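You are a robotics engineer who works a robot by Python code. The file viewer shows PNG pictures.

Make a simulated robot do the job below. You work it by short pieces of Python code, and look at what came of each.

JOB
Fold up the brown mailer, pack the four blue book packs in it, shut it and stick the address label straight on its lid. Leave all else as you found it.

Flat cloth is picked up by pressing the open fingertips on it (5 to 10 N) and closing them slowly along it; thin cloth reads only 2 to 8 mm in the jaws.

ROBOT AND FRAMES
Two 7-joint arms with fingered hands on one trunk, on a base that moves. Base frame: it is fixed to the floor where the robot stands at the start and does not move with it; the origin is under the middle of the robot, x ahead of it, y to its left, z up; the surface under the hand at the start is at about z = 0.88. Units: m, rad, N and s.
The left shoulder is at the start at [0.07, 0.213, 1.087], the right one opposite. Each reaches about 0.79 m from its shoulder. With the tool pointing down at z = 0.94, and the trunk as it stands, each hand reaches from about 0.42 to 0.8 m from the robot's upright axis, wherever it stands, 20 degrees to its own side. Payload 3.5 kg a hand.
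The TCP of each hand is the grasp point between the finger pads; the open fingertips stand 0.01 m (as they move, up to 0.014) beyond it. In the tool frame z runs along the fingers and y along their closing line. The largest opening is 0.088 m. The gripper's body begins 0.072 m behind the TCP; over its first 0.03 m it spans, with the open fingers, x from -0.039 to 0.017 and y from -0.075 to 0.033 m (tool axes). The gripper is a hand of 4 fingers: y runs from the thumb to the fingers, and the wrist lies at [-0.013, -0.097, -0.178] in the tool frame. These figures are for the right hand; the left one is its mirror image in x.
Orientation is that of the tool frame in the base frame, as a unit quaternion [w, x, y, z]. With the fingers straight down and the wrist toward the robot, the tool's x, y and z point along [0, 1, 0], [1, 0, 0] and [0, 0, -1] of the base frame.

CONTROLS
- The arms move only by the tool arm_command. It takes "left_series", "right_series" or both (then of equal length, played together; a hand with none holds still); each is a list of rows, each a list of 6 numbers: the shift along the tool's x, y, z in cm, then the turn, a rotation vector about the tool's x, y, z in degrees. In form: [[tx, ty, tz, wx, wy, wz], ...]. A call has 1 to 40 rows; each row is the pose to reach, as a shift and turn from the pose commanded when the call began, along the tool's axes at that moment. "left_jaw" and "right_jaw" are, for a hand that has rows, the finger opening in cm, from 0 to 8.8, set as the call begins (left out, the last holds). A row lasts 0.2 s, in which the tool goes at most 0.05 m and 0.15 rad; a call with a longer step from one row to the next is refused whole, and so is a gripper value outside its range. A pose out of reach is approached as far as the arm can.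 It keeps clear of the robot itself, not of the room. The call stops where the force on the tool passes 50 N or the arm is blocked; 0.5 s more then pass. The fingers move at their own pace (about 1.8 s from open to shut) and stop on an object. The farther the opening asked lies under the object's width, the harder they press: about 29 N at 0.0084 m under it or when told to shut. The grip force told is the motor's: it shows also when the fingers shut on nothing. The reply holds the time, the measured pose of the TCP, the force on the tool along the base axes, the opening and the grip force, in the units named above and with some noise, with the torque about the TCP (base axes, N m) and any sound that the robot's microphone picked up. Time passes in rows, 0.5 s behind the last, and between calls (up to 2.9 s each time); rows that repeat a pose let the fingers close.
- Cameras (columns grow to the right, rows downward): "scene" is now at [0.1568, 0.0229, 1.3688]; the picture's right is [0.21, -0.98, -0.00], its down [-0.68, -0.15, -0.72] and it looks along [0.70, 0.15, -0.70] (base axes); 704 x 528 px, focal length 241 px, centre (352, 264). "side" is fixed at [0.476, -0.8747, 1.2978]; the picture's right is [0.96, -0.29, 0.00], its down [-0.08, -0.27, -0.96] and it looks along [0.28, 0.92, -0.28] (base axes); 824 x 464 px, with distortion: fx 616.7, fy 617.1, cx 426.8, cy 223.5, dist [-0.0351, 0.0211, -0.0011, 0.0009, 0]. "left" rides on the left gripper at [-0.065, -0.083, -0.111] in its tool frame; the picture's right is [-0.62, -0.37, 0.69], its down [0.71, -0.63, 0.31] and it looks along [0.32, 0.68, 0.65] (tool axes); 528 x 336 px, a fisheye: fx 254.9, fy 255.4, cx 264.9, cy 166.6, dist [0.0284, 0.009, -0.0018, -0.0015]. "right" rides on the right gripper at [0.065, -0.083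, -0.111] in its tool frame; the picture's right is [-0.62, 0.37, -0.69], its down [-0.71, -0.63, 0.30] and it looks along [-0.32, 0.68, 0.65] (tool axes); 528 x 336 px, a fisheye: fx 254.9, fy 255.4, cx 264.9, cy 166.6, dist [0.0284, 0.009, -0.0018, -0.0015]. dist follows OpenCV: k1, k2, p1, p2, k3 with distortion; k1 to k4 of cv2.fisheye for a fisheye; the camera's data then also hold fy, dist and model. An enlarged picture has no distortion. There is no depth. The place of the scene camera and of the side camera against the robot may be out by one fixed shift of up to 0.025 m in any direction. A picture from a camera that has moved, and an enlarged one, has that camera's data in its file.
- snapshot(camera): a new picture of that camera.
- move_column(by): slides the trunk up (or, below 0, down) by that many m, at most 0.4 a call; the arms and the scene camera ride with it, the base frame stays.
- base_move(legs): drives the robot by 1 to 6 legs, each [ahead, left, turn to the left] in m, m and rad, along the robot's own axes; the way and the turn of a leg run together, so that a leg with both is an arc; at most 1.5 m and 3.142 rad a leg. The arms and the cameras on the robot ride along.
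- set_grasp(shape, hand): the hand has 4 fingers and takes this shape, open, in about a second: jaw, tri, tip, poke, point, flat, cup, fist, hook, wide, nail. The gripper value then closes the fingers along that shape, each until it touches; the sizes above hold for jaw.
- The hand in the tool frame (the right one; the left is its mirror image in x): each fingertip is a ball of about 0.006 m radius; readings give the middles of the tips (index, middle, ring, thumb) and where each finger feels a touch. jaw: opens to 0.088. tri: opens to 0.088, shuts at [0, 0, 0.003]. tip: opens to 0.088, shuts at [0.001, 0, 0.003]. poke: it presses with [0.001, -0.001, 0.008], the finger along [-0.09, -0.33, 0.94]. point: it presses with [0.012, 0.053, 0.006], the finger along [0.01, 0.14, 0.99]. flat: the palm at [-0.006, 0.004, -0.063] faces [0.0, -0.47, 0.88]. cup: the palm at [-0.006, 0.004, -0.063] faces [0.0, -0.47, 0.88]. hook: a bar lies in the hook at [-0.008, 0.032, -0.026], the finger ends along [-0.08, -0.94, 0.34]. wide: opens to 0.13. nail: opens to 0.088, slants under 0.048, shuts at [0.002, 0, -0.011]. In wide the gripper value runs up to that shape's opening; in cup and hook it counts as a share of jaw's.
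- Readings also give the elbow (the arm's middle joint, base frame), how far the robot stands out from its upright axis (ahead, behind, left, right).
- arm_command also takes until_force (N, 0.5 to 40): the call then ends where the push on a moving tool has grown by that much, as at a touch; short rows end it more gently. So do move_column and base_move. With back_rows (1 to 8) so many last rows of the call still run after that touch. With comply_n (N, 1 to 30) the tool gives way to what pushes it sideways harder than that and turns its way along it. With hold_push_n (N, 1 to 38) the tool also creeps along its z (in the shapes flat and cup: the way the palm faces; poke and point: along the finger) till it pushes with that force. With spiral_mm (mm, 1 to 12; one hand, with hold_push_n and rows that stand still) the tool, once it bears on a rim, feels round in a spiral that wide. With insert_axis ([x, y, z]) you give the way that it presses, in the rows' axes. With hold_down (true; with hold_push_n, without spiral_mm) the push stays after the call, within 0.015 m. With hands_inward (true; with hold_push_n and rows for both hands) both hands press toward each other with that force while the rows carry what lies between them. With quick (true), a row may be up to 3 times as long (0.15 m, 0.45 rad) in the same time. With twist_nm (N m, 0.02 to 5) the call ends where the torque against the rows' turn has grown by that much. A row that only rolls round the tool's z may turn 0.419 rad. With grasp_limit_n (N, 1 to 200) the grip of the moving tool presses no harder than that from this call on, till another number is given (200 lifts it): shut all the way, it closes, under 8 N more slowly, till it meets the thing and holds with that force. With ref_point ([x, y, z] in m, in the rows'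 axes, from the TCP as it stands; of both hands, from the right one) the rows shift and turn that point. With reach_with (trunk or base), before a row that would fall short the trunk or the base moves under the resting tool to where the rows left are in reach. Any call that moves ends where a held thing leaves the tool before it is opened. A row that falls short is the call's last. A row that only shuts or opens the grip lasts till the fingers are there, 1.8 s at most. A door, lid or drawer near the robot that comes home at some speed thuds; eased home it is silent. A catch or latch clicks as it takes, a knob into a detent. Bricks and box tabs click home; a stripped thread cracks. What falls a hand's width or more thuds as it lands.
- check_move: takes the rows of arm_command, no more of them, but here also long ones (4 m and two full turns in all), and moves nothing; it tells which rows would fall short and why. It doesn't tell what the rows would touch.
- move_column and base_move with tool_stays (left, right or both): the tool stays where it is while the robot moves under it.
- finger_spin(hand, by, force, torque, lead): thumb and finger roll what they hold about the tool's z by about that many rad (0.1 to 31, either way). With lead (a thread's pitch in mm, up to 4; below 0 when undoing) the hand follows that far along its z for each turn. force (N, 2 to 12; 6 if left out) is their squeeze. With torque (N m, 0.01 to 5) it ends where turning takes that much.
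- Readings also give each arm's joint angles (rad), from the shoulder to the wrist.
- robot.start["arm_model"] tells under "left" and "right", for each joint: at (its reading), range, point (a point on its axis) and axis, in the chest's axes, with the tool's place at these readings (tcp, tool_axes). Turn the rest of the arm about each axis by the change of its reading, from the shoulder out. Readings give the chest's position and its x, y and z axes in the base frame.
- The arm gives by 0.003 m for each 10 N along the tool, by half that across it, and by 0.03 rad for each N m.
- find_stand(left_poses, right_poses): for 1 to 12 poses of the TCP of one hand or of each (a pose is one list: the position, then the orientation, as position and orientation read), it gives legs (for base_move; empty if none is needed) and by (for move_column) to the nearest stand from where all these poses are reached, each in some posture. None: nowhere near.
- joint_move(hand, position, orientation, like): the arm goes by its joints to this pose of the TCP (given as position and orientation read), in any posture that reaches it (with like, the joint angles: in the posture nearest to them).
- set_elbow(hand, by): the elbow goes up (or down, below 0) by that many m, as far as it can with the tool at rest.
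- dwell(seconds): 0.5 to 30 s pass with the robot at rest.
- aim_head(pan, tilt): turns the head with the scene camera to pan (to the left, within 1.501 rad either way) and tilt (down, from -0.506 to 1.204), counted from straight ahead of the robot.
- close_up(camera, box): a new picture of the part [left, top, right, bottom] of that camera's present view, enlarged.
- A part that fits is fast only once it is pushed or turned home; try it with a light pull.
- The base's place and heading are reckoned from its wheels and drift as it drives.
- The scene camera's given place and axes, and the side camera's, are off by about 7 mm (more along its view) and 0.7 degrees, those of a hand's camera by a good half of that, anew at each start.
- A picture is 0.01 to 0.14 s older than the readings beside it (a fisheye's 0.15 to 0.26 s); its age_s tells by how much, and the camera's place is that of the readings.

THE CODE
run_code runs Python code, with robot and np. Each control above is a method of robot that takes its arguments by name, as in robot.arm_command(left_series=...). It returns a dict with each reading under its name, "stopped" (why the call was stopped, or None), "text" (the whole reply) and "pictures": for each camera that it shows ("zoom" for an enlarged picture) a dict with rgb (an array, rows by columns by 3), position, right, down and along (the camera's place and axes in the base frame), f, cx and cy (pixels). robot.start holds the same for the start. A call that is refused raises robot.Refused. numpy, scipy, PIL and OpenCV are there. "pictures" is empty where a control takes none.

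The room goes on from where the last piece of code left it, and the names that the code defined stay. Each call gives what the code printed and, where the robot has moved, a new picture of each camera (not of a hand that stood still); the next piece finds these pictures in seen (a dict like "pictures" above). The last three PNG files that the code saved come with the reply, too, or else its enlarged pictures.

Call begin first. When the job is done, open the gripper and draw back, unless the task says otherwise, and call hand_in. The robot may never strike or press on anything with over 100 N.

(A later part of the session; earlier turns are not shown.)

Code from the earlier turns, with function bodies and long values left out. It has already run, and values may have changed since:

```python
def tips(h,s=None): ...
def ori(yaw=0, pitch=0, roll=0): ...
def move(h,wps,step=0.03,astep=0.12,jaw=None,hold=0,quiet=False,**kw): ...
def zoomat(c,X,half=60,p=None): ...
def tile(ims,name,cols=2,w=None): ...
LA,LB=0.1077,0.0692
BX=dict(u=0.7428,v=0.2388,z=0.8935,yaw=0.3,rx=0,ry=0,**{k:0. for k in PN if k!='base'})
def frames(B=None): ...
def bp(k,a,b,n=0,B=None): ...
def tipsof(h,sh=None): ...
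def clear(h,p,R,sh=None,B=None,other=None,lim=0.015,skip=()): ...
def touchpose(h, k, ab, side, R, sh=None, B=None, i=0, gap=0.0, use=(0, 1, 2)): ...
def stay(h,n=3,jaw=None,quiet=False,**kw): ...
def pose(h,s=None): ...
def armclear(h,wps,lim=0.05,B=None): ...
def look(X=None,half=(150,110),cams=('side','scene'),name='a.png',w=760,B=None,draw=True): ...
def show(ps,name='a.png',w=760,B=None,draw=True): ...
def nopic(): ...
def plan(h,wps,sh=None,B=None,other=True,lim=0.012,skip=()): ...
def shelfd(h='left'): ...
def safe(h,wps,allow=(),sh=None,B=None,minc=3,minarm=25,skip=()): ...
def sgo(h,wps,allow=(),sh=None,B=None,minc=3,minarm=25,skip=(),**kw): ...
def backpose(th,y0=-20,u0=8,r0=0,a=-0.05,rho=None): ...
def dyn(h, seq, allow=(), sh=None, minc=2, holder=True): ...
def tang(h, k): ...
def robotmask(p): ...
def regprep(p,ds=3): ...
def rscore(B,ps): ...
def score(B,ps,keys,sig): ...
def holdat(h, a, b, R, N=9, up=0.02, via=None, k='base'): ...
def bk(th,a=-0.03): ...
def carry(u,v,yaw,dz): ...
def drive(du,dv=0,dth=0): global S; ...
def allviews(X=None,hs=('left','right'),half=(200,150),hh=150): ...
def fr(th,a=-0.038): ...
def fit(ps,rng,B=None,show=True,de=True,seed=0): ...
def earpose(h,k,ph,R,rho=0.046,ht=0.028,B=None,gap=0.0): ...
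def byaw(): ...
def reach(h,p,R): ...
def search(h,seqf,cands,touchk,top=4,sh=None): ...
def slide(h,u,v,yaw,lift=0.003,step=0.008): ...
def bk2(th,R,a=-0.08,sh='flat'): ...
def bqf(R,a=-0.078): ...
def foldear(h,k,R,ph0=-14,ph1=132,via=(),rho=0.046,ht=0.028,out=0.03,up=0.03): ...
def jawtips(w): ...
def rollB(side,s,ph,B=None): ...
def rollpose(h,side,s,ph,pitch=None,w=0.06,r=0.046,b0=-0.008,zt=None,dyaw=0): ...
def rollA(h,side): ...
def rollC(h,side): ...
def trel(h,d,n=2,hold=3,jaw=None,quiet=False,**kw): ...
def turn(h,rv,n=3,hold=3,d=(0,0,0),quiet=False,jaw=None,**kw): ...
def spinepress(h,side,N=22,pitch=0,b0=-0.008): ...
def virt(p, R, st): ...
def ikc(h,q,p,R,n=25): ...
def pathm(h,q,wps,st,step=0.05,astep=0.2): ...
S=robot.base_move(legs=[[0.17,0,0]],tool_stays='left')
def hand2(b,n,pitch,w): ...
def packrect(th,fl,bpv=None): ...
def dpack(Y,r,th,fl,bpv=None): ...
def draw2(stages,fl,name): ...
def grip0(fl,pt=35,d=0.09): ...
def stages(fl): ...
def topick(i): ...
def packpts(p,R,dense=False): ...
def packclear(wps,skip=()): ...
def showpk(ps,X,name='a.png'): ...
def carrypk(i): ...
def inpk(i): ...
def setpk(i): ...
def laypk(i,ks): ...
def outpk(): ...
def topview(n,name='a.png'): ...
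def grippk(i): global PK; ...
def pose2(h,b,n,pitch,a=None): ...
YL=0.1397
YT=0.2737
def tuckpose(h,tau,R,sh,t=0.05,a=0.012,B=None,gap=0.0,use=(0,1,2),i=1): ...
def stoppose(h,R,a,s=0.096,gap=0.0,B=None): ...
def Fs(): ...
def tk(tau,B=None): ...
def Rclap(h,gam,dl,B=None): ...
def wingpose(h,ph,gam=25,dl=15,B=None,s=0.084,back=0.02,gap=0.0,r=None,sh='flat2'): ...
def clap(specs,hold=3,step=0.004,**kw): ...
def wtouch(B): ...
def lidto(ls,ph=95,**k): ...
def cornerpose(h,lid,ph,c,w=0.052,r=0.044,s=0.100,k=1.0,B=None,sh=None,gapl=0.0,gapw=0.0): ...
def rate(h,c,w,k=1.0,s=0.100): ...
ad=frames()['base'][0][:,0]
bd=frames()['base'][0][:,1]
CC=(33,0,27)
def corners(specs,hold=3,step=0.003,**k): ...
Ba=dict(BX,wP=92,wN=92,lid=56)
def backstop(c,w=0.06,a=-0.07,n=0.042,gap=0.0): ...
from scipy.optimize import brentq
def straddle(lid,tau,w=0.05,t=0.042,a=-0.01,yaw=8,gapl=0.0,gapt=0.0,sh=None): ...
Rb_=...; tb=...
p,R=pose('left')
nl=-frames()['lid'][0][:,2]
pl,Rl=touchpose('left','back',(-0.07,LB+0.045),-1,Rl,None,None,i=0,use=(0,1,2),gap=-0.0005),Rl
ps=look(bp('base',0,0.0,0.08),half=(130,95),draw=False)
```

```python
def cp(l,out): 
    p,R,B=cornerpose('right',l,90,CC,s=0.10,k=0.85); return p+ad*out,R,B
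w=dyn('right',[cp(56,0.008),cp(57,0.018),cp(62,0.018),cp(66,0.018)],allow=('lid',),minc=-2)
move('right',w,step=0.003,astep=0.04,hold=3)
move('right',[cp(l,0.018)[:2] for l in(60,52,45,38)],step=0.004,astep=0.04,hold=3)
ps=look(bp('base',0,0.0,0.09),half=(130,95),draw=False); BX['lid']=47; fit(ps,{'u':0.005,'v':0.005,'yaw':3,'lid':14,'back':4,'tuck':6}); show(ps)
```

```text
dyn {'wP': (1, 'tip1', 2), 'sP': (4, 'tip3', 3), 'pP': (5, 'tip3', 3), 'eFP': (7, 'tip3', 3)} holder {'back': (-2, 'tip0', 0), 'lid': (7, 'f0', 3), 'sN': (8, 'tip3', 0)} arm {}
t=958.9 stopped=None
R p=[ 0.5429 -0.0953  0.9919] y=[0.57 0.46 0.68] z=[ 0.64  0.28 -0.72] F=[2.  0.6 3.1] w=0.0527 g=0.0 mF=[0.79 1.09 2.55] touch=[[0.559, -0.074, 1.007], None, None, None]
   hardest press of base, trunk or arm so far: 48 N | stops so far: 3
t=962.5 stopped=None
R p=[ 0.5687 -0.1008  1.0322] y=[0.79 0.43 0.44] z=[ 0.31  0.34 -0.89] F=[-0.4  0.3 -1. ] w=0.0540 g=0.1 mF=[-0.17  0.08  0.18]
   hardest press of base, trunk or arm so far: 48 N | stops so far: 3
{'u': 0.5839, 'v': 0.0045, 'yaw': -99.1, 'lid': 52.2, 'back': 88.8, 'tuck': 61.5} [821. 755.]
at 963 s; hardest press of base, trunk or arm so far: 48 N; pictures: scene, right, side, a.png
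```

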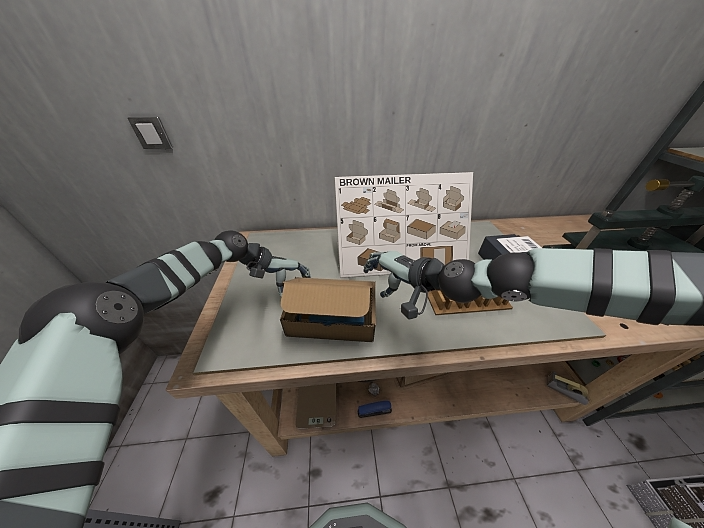

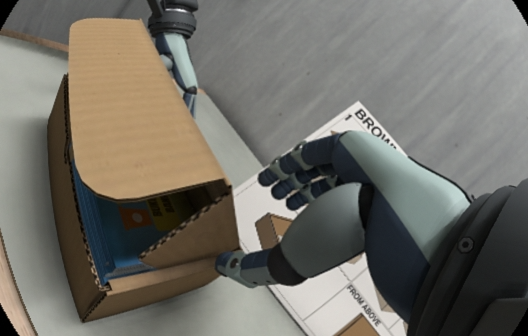

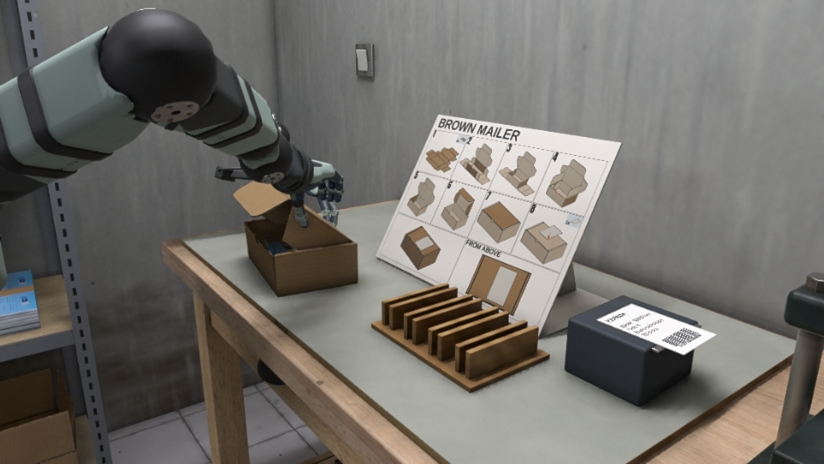

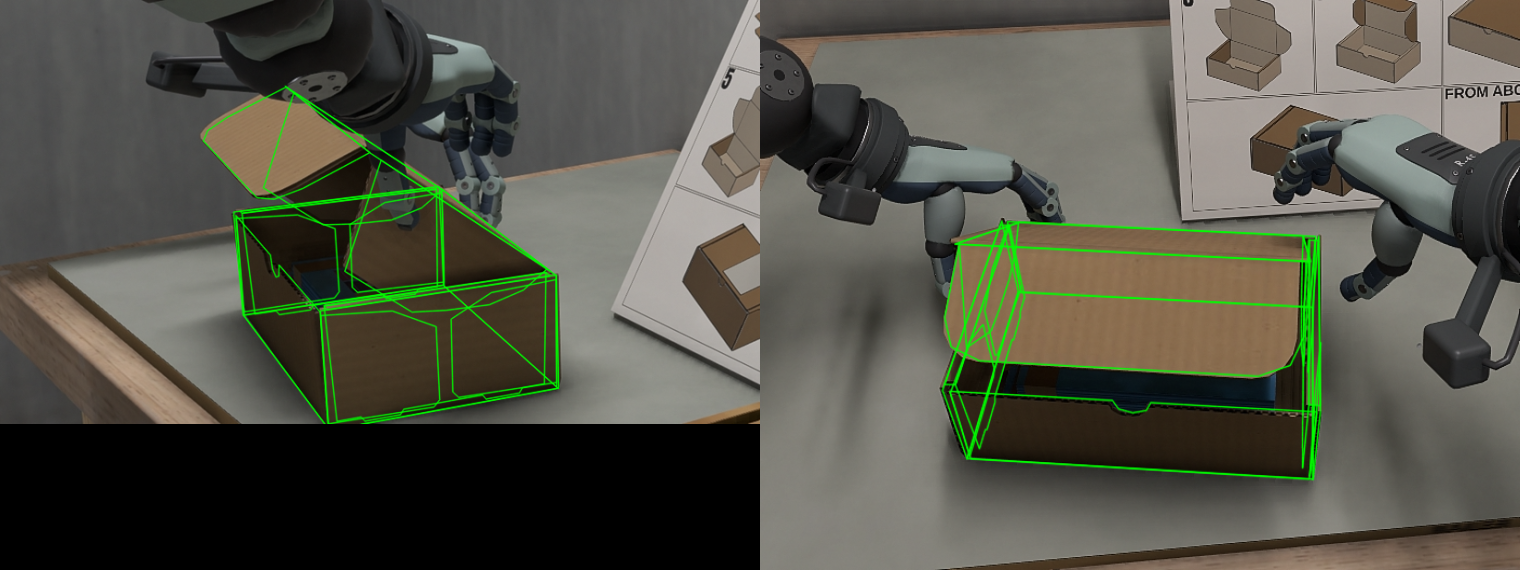

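```python
stay('right',4,jaw=0.05,quiet=True)
def sd_(lid,tau,**k): return straddle(lid,tau,**{**dict(w=0.05,a=-0.003,yaw=24,t=0.042,gapl=0.001,gapt=0.0),**k})
p0,R0,_,_=sd_(50,56,gapl=0.004,gapt=0.003)
p,R=pose('right')
seq=[sd_(*x)[:3] for x in[(52,62),(53,75),(54,88),(56,98),(58,106),(63,106),(69,106)]]
sgo('right',[(p+[0,0,0.05],R),(p0+[0,0,0.04],R0),(p0,R0)],step=0.015,hold=2)
w=dyn('right',seq,allow=('lid','tuck'),minc=0)
move('right',w[:4],step=0.003,astep=0.035,hold=3); print(Fs())
ps=allviews(bp('base',0,-0.03,0.09),half=(130,95),hs=('right',)); Ba=dict(BX,lid=56,tuck=95); fit(ps[:2],{'u':0.008,'v':0.005,'yaw':4,'lid':8,'back':4,'tuck':15},B=Ba); show(ps,B=Ba,w=640)
```

```text
plan right {'lid': (7, 'tip0', 22), 'tuck': (8, 'tip3', 22)} {}
t=968.0 stopped=None
R p=[0.5415 0.0283 1.0585] y=[0.96 0.26 0.1 ] z=[ 0.1   0.03 -0.99] F=[0.3 0.2 0.2] w=0.0497 g=0.1 mF=[ 0.15 -0.09  0.  ]
   hardest press of base, trunk or arm so far: 48 N | stops so far: 3
 dyn {'tuck': (7, 'thumb', 4), 'front': (4, 'tip3', 6)} holder {'back': (-2, 'tip0', 0), 'lid': (7, 'f0', 0)} arm {}
t=972.1 stopped=None
R p=[0.5454 0.0246 1.0244] y=[0.86 0.23 0.46] z=[ 0.44  0.12 -0.89] F=[-3.2 -0.   1.2] w=0.0493 g=0.1 mF=[-2.42  0.67  1.25] touch=[None, None, None, [0.522, 0.014, 1.002]]
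   hardest press of base, trunk or arm so far: 48 N | stops so far: 3
[array([ 1.  ,  0.  , -0.37]), array([-2.42,  0.67,  1.25])]
{'u': 0.5846, 'v': 0.006, 'yaw': -99.1, 'lid': 56.9, 'back': 89.2, 'tuck': 91.4} [578. 573.]
at 972 s; hardest press of base, trunk or arm so far: 48 N; pictures: scene, right, side, a.png
```

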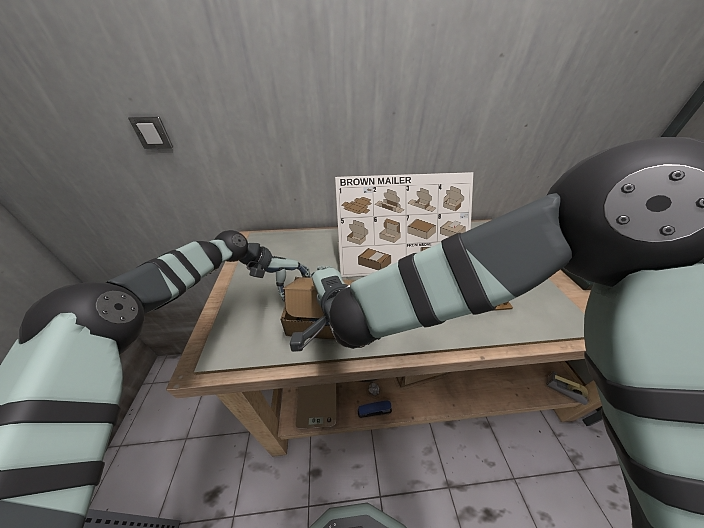

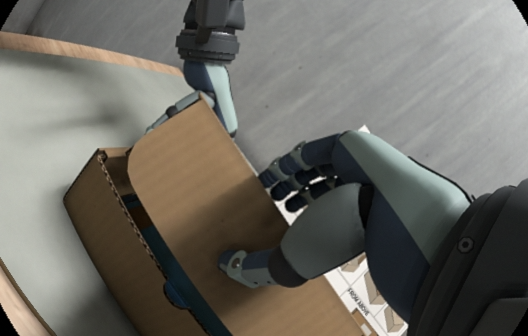

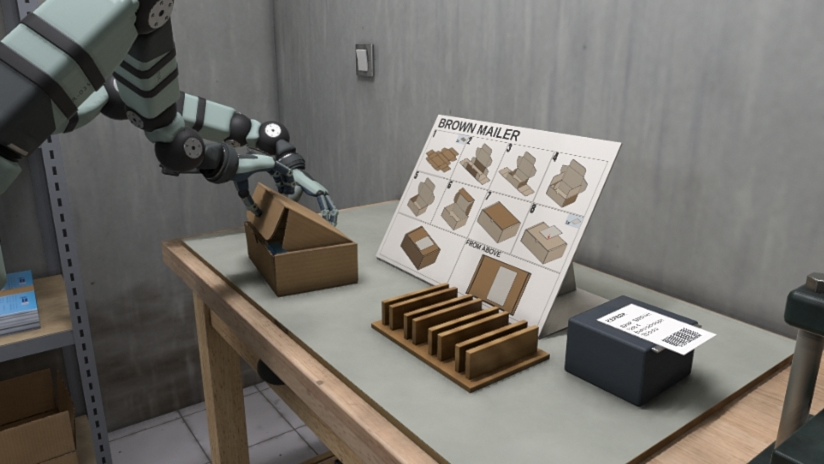

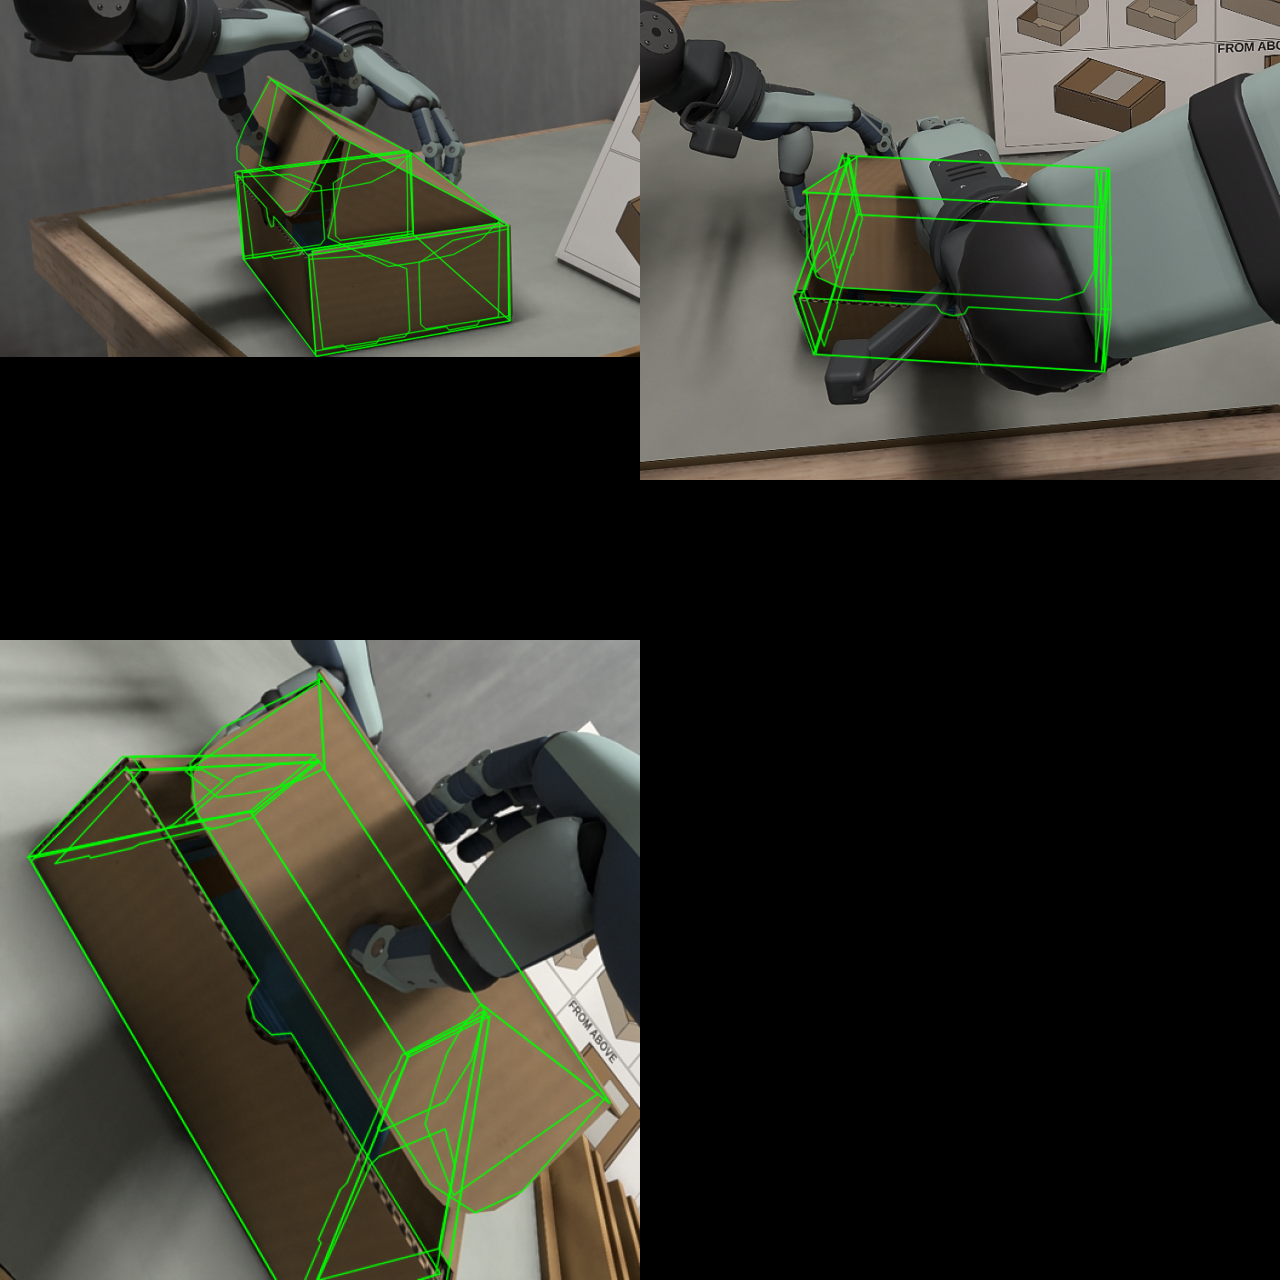

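```python
BX.update(u=Ba['u'],v=Ba['v'],yaw=Ba['yaw'],back=Ba['back'])
move('right',[sd_(*x)[:2] for x in[(57,106),(59,113)]],step=0.002,astep=0.03,hold=3); print(Fs())
ps=allviews(bp('base',0,-0.03,0.09),half=(130,95),hs=('right',)); Ba=dict(BX,lid=59,tuck=104); fit(ps[:2],{'u':0.005,'v':0.005,'yaw':3,'lid':6,'back':3,'tuck':12},B=Ba); show([ps[2]],B=Ba,w=760,name='b.png')
z=zoomat('side',bp('base',0.09,-0.06,0.08),half=35); show([z,z],B=Ba,w=760); tile([z['rgb']],'c.png',w=824)
```

```text
t=975.0 stopped=None
R p=[0.5549 0.0244 1.0122] y=[0.85 0.23 0.47] z=[ 0.45  0.13 -0.88] F=[-3.4 -0.6  2. ] w=0.0514 g=0.2 mF=[-4.08 -0.6   2.51] touch=[None, None, None, [0.533, 0.016, 0.995]]
   hardest press of base, trunk or arm so far: 48 N | stops so far: 3
[array([ 0.99, -0.26, -0.29]), array([-4.08, -0.6 ,  2.51])]
{'u': 0.585, 'v': 0.0061, 'yaw': -99.0, 'lid': 61.2, 'back': 89.0, 'tuck': 110.6} [606. 605.]
at 975 s; hardest press of base, trunk or arm so far: 48 N; pictures: scene, right, side, b.png, a.png, c.png
```

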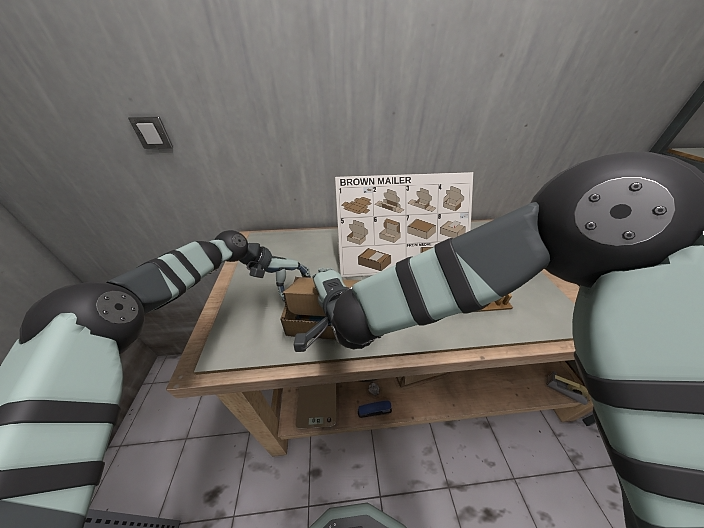

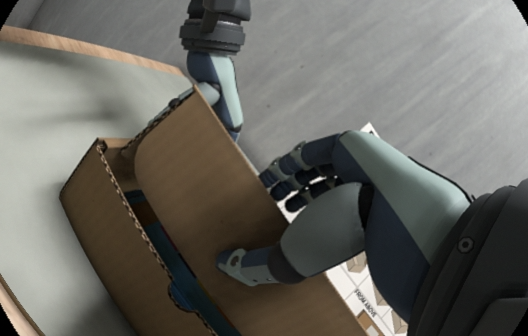

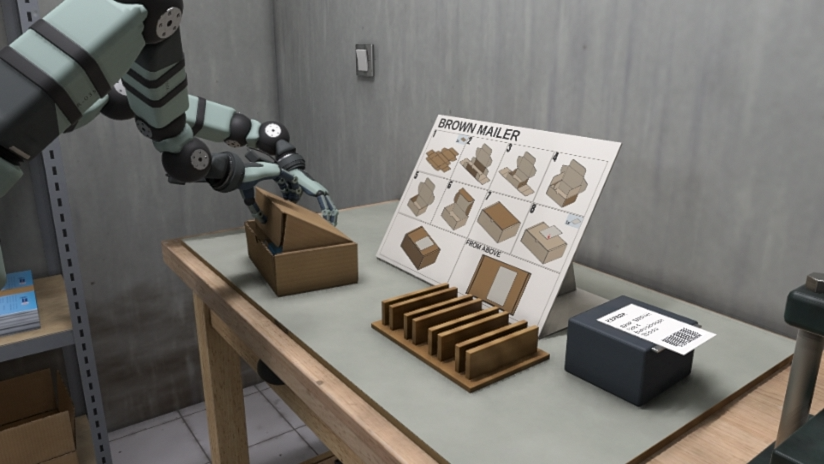

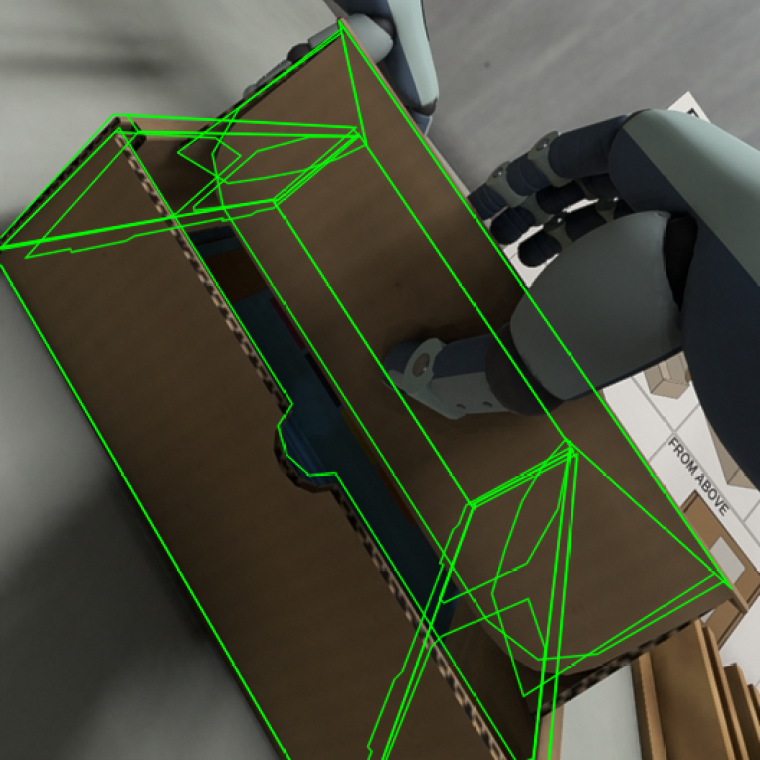

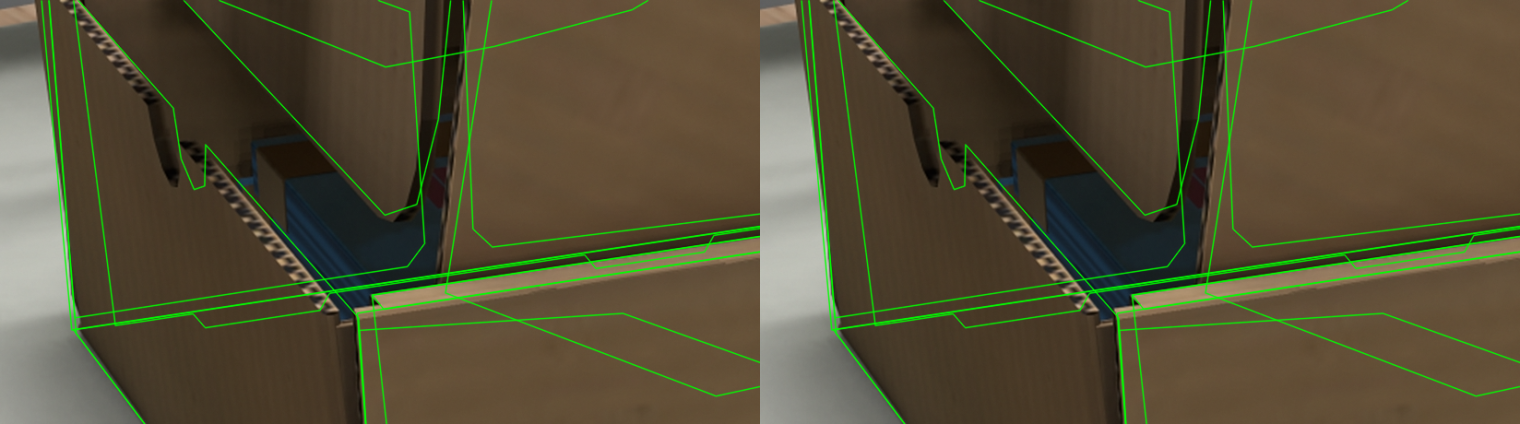

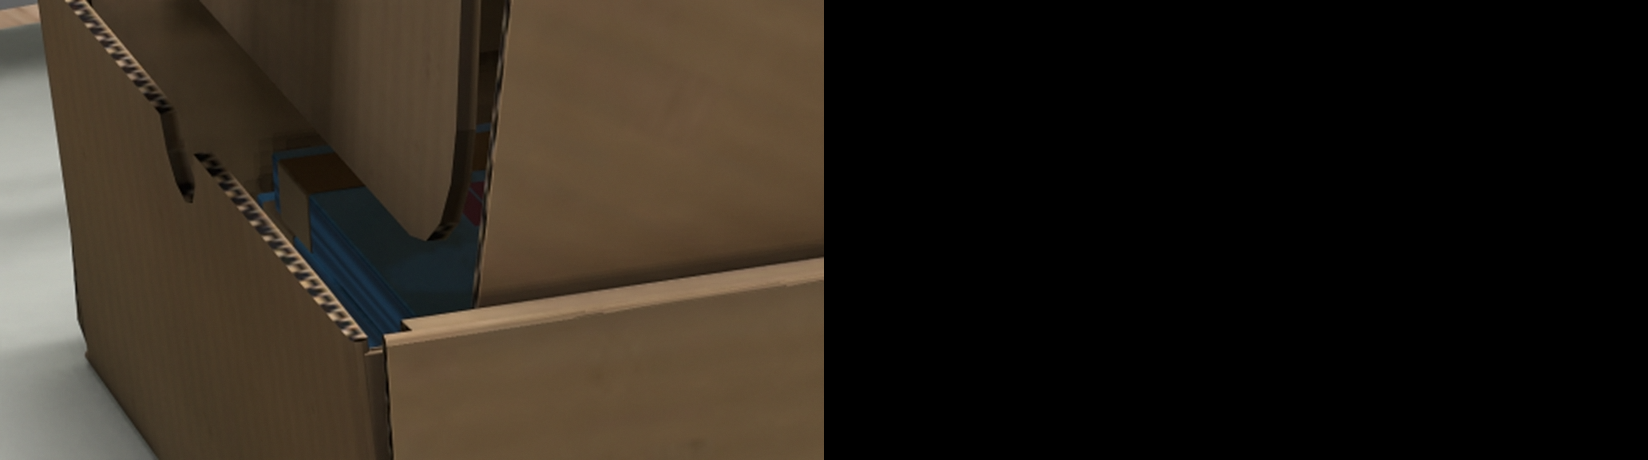

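```python
move('right',[sd_(*x,gapl=-0.001)[:2] for x in[(61,110),(66,108),(71,106)]],step=0.002,astep=0.03,hold=3); print(Fs())
ps=allviews(bp('base',0,-0.03,0.08),half=(130,95),hs=('right',)); Ba=dict(BX,lid=70,tuck=102); fit(ps[:2],{'u':0.004,'v':0.004,'yaw':2,'lid':8,'tuck':10},B=Ba)
z=zoomat('side',bp('base',0.07,-0.04,0.08),half=55); tile([z['rgb'],ps[2]['rgb']],'a.png',w=760)
```

```text
t=979.1 stopped=None
R p=[0.5438 0.0263 0.9881] y=[0.78 0.21 0.59] z=[ 0.57  0.15 -0.8 ] F=[-1.8  1.   1.3] w=0.0501 g=0.0 mF=[-1.66  1.43  1.52] touch=[[0.567, 0.038, 0.999], None, None, [0.525, 0.019, 0.967]]
   hardest press of base, trunk or arm so far: 48 N | stops so far: 3
[array([ 1.09, -0.59, -0.04]), array([-1.66,  1.43,  1.52])]
{'u': 0.5851, 'v': 0.006, 'yaw': -99.1, 'lid': 70.8, 'tuck': 100.8} [671. 671.]
at 979 s; hardest press of base, trunk or arm so far: 48 N; pictures: scene, right, side, a.png
```

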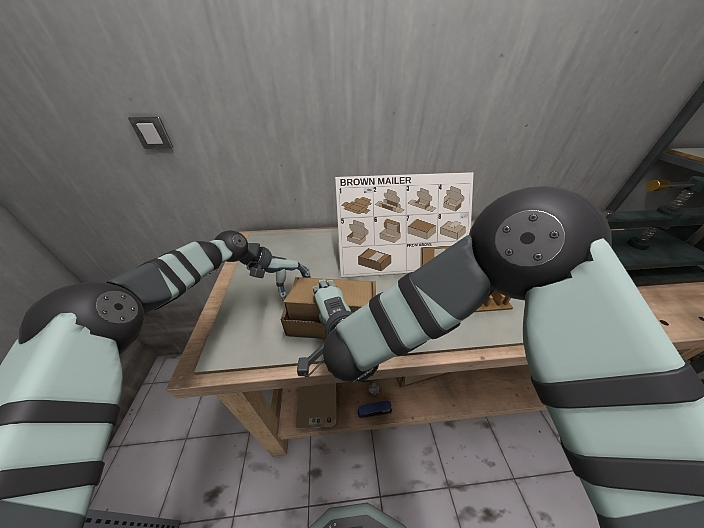

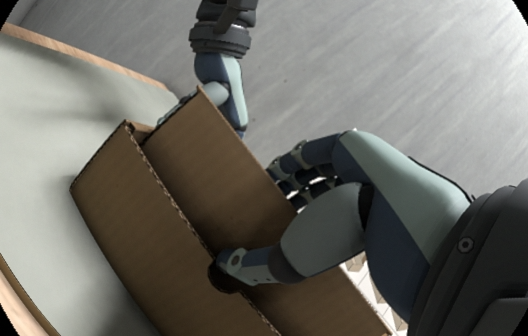

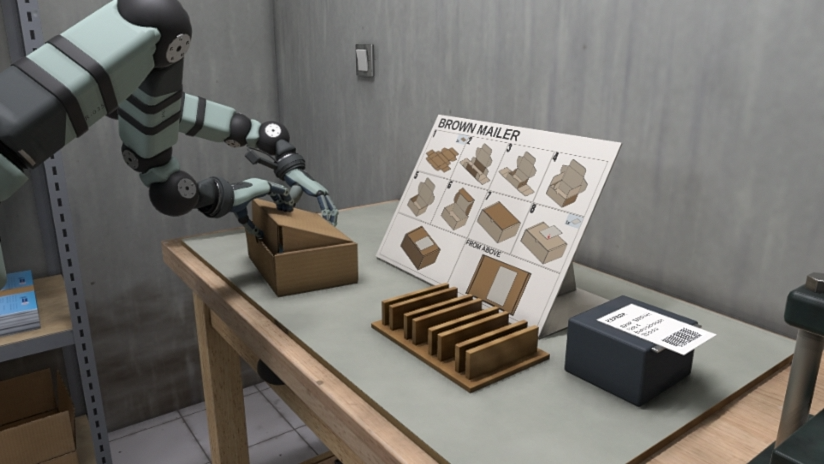

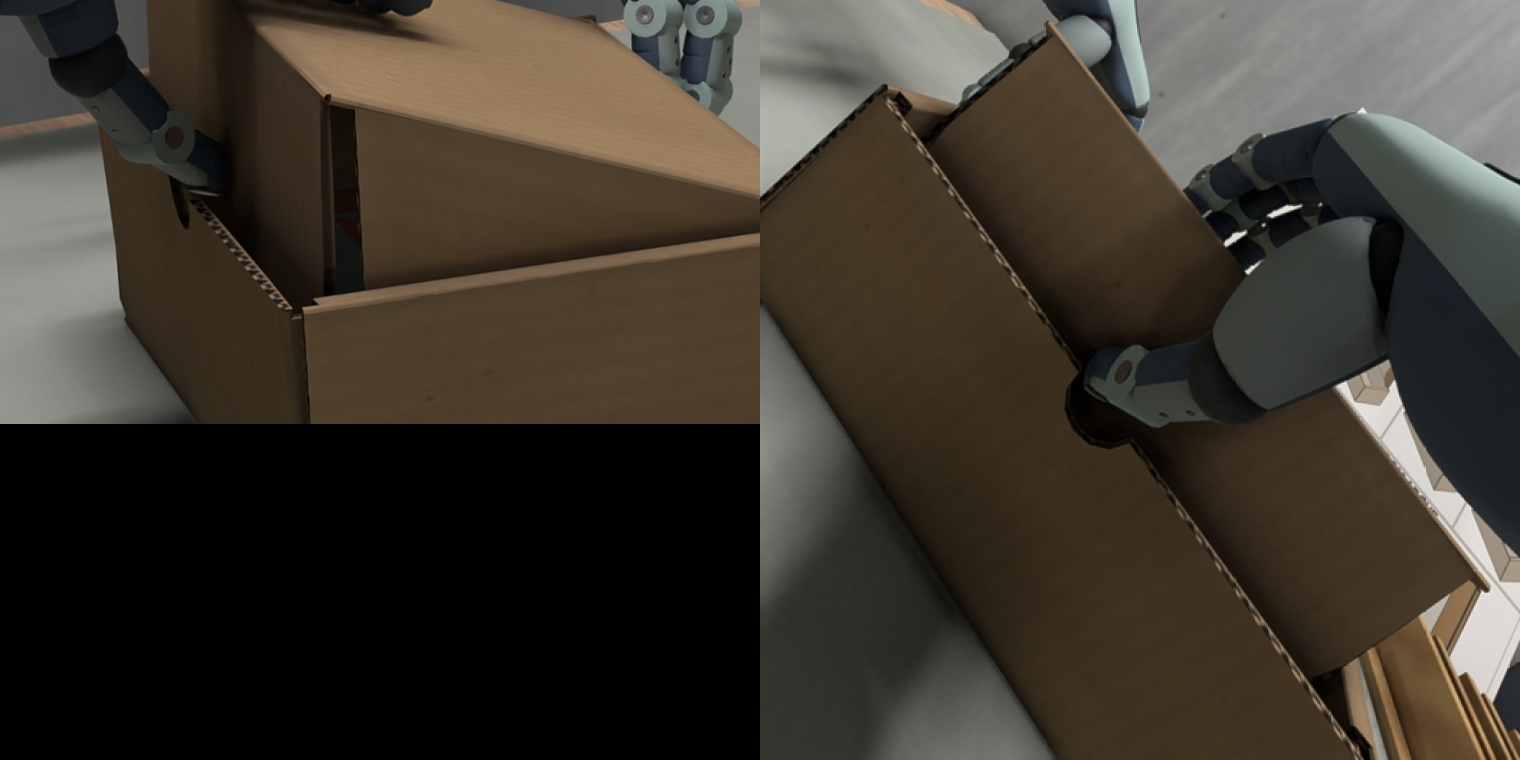

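```python
BX.update(Ba); p,R=pose('right'); t0_=tips('right')[0]; Rk,tk_=frames()['lid']; q=(t0_-tk_)@Rk; print(q-[0,YL,0])
Rn=ori(byaw()+20,6)
def lidpress(l,s=None,R=Rn,a=None,gap=0.0): 
    B={**BX,'lid':l}; return touchpose('right','lid',(q[0] if a is None else a,q[1] if s is None else YL+s),-1,R,None,B,i=0,gap=gap),R,dict(B,tuck=np.interp(l,[70,90],[100,90]))
Rm=ori(byaw()+22,21)
w=dyn('right',[lidpress(71,R=Rm),lidpress(72)]+[lidpress(l) for l in(78,84,88,91)],allow=('lid',),minc=-1)
move('right',w[:2],step=0.004,astep=0.05,hold=2)
for x in w[2:5]: move('right',[x],step=0.002,hold=3,quiet=True); print(Fs())
z=zoomat('side',bp('base',0.07,-0.02,0.07),half=65); tile([z['rgb']],'a.png',w=824,cols=1)
```

```text
[-0.0289  0.1002 -0.0064]
 dyn {'tuck': (2, 'tip3', 0), 'front': (9, 'tip3', 5)} holder {'back': (-3, 'tip0', 0), 'lid': (5, 'f0', 3)} arm {}
t=982.4 stopped=None
R p=[0.5382 0.0282 1.0031] y=[0.98 0.19 0.11] z=[ 0.11  0.02 -0.99] F=[1.8 0.7 1.9] w=0.0512 g=0.0 mF=[0.72 0.47 1.91] touch=[[0.57, 0.043, 0.997], None, None, None]
   hardest press of base, trunk or arm so far: 48 N | stops so far: 3
[array([ 0.79, -0.11, -0.24]), array([ 0.87, -0.  ,  2.38])]
[array([ 0.87, -0.55, -0.59]), array([ 0.54, -0.09,  2.32])]
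[array([ 0.52, -0.11,  0.5 ]), array([1.01, 0.1 , 1.93])]
at 988 s; hardest press of base, trunk or arm so far: 48 N; pictures: scene, right, side, a.png
```

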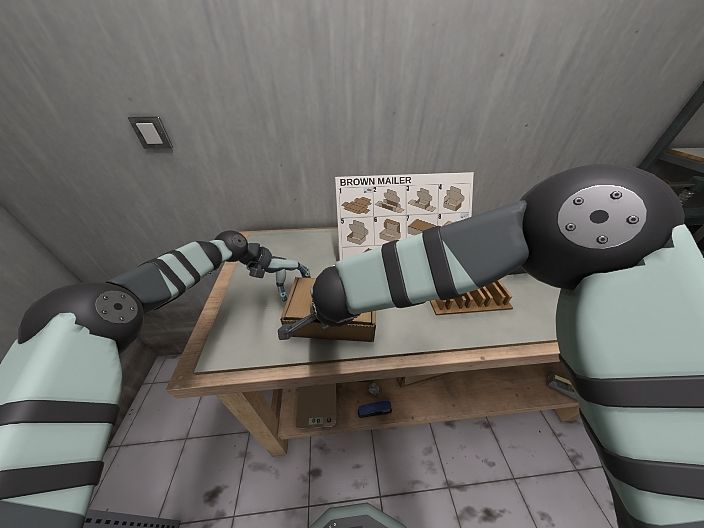

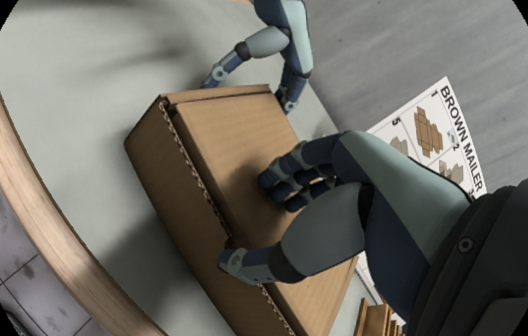

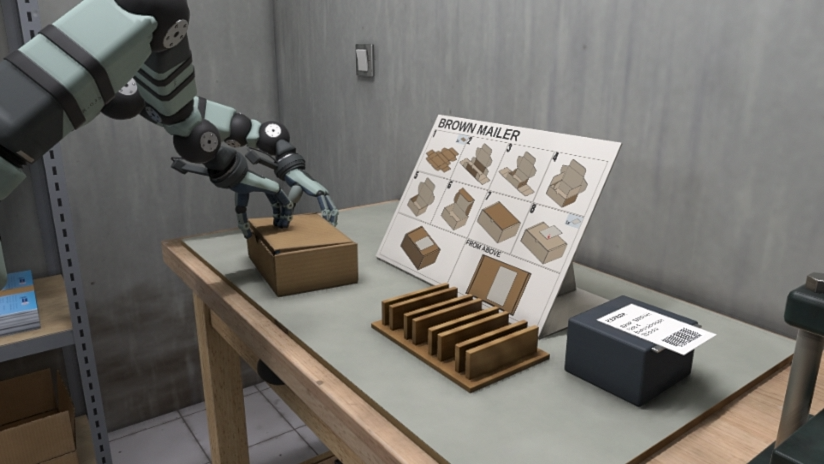

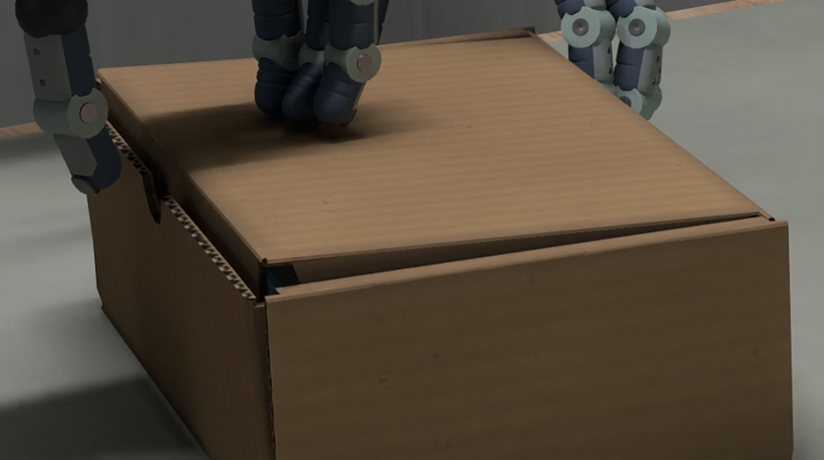

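```python
for i in range(7):
    trel('right',[0,0,-0.002],n=1,hold=3,quiet=True); F=Fs(); print(i,F,pose('right')[0].round(4),[l for l in S['text'].split('\n') if 'heard' in l])
    if F[1][2]>9: break
z=zoomat('side',bp('base',0.07,-0.02,0.07),half=65); tile([z['rgb']],'a.png',w=824,cols=1)
```

```text
0 [array([ 0.63, -0.31,  0.23]), array([0.26, 0.07, 1.91])] [0.5288 0.0278 0.9743] []
1 [array([ 0.59, -0.23,  0.02]), array([-0.39,  0.28,  1.37])] [0.5291 0.0284 0.974 ] []
2 [array([ 0.73, -0.06,  0.18]), array([ 0.14, -0.29,  1.93])] [0.5306 0.0277 0.9719] []
3 [array([ 0.71, -0.37,  0.17]), array([ 0.58, -0.17,  3.06])] [0.5289 0.0283 0.9691] []
4 [array([ 1.  , -0.11,  0.01]), array([ 0.43, -0.03,  5.84])] [0.5306 0.0285 0.9694] []
5 [array([ 1.2 ,  0.33, -0.03]), array([-0.23, -1.47,  9.24])] [0.5305 0.0289 0.9687] []
at 995 s; hardest press of base, trunk or arm so far: 48 N; pictures: scene, right, side, a.png
```

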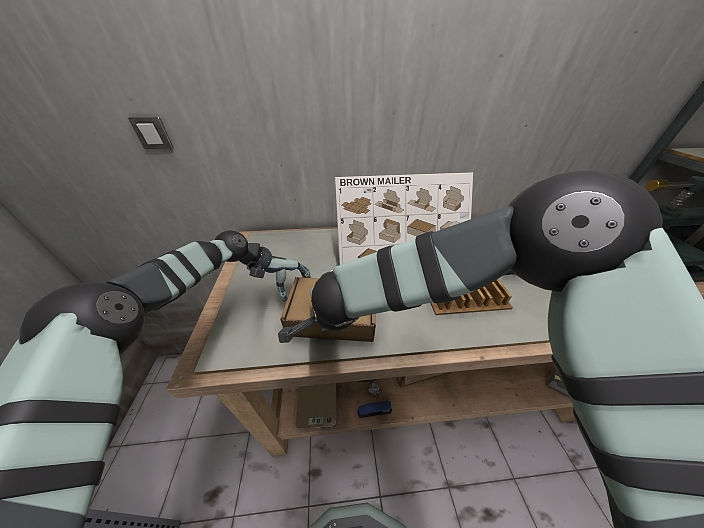

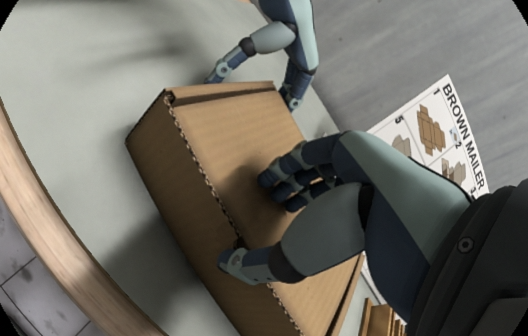

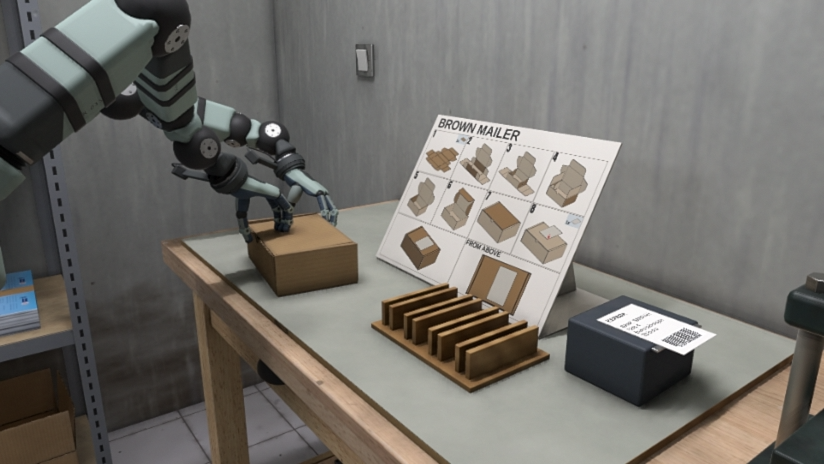

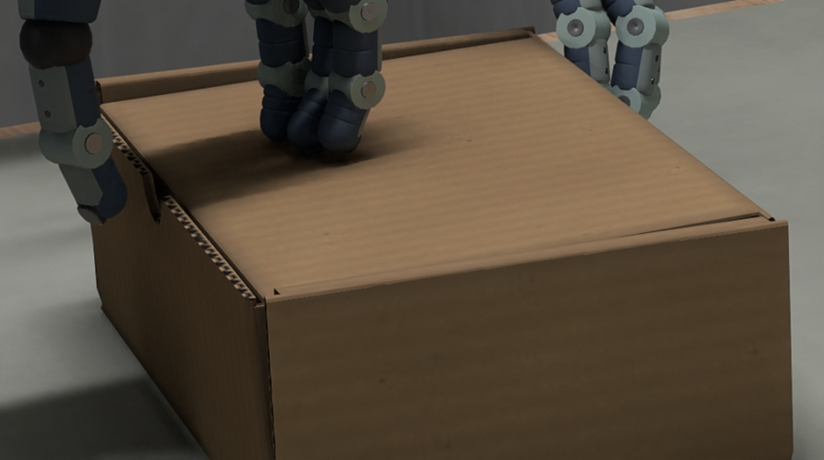

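```python
for d in(0.004,0.004,0.004,0.006):
    trel('right',[0,0,d],n=2,hold=3,quiet=True); print(Fs(),pose('right')[0].round(4))
trel('right',[0,0,0.03],n=4,hold=2,quiet=True)
z1=zoomat('side',bp('base',0.07,-0.02,0.07),half=65)
p,R=pose('left'); BX.update(lid=90,tuck=88)
sgo('left',[(p+bd*0.008-ad*0.003,R),(p+bd*0.012-ad*0.03+[0,0,0.07],R),((0.55,0.24,1.06),ori(-25,10))],allow=('back',),step=0.015,quiet=True)
sgo('right',[((0.52,-0.18,1.08),ori(25,10))],quiet=True)
z2=zoomat('side',bp('base',0.07,-0.02,0.07),half=65); z3=zoomat('scene',bp('base',0,0,0.06),half=62); tile([z1['rgb'],z2['rgb'],z3['rgb']],'a.png',w=760); print(shelfd())
```

```text
[array([0.79, 0.07, 0.01]), array([-0.92, -1.34,  5.08])] [0.5306 0.0271 0.9704]
[array([ 0.92, -0.87, -0.48]), array([-0.14,  0.06, -0.36])] [0.529  0.0293 0.9717]
[array([ 0.87, -0.42, -0.11]), array([ 0.04, -0.22, -0.06])] [0.5282 0.0297 0.9765]
[array([ 0.75,  0.03, -0.08]), array([-0.3 ,  0.26, -0.05])] [0.5296 0.028  0.9822]
 plan left {'back': (5, 'tip0', 0), 'sN': (12, 'tip3', 0), 'lid': (7, 'tip0', 3)} {}
0.294
at 1008 s; hardest press of base, trunk or arm so far: 48 N; pictures: scene, right, left, side, a.png
```

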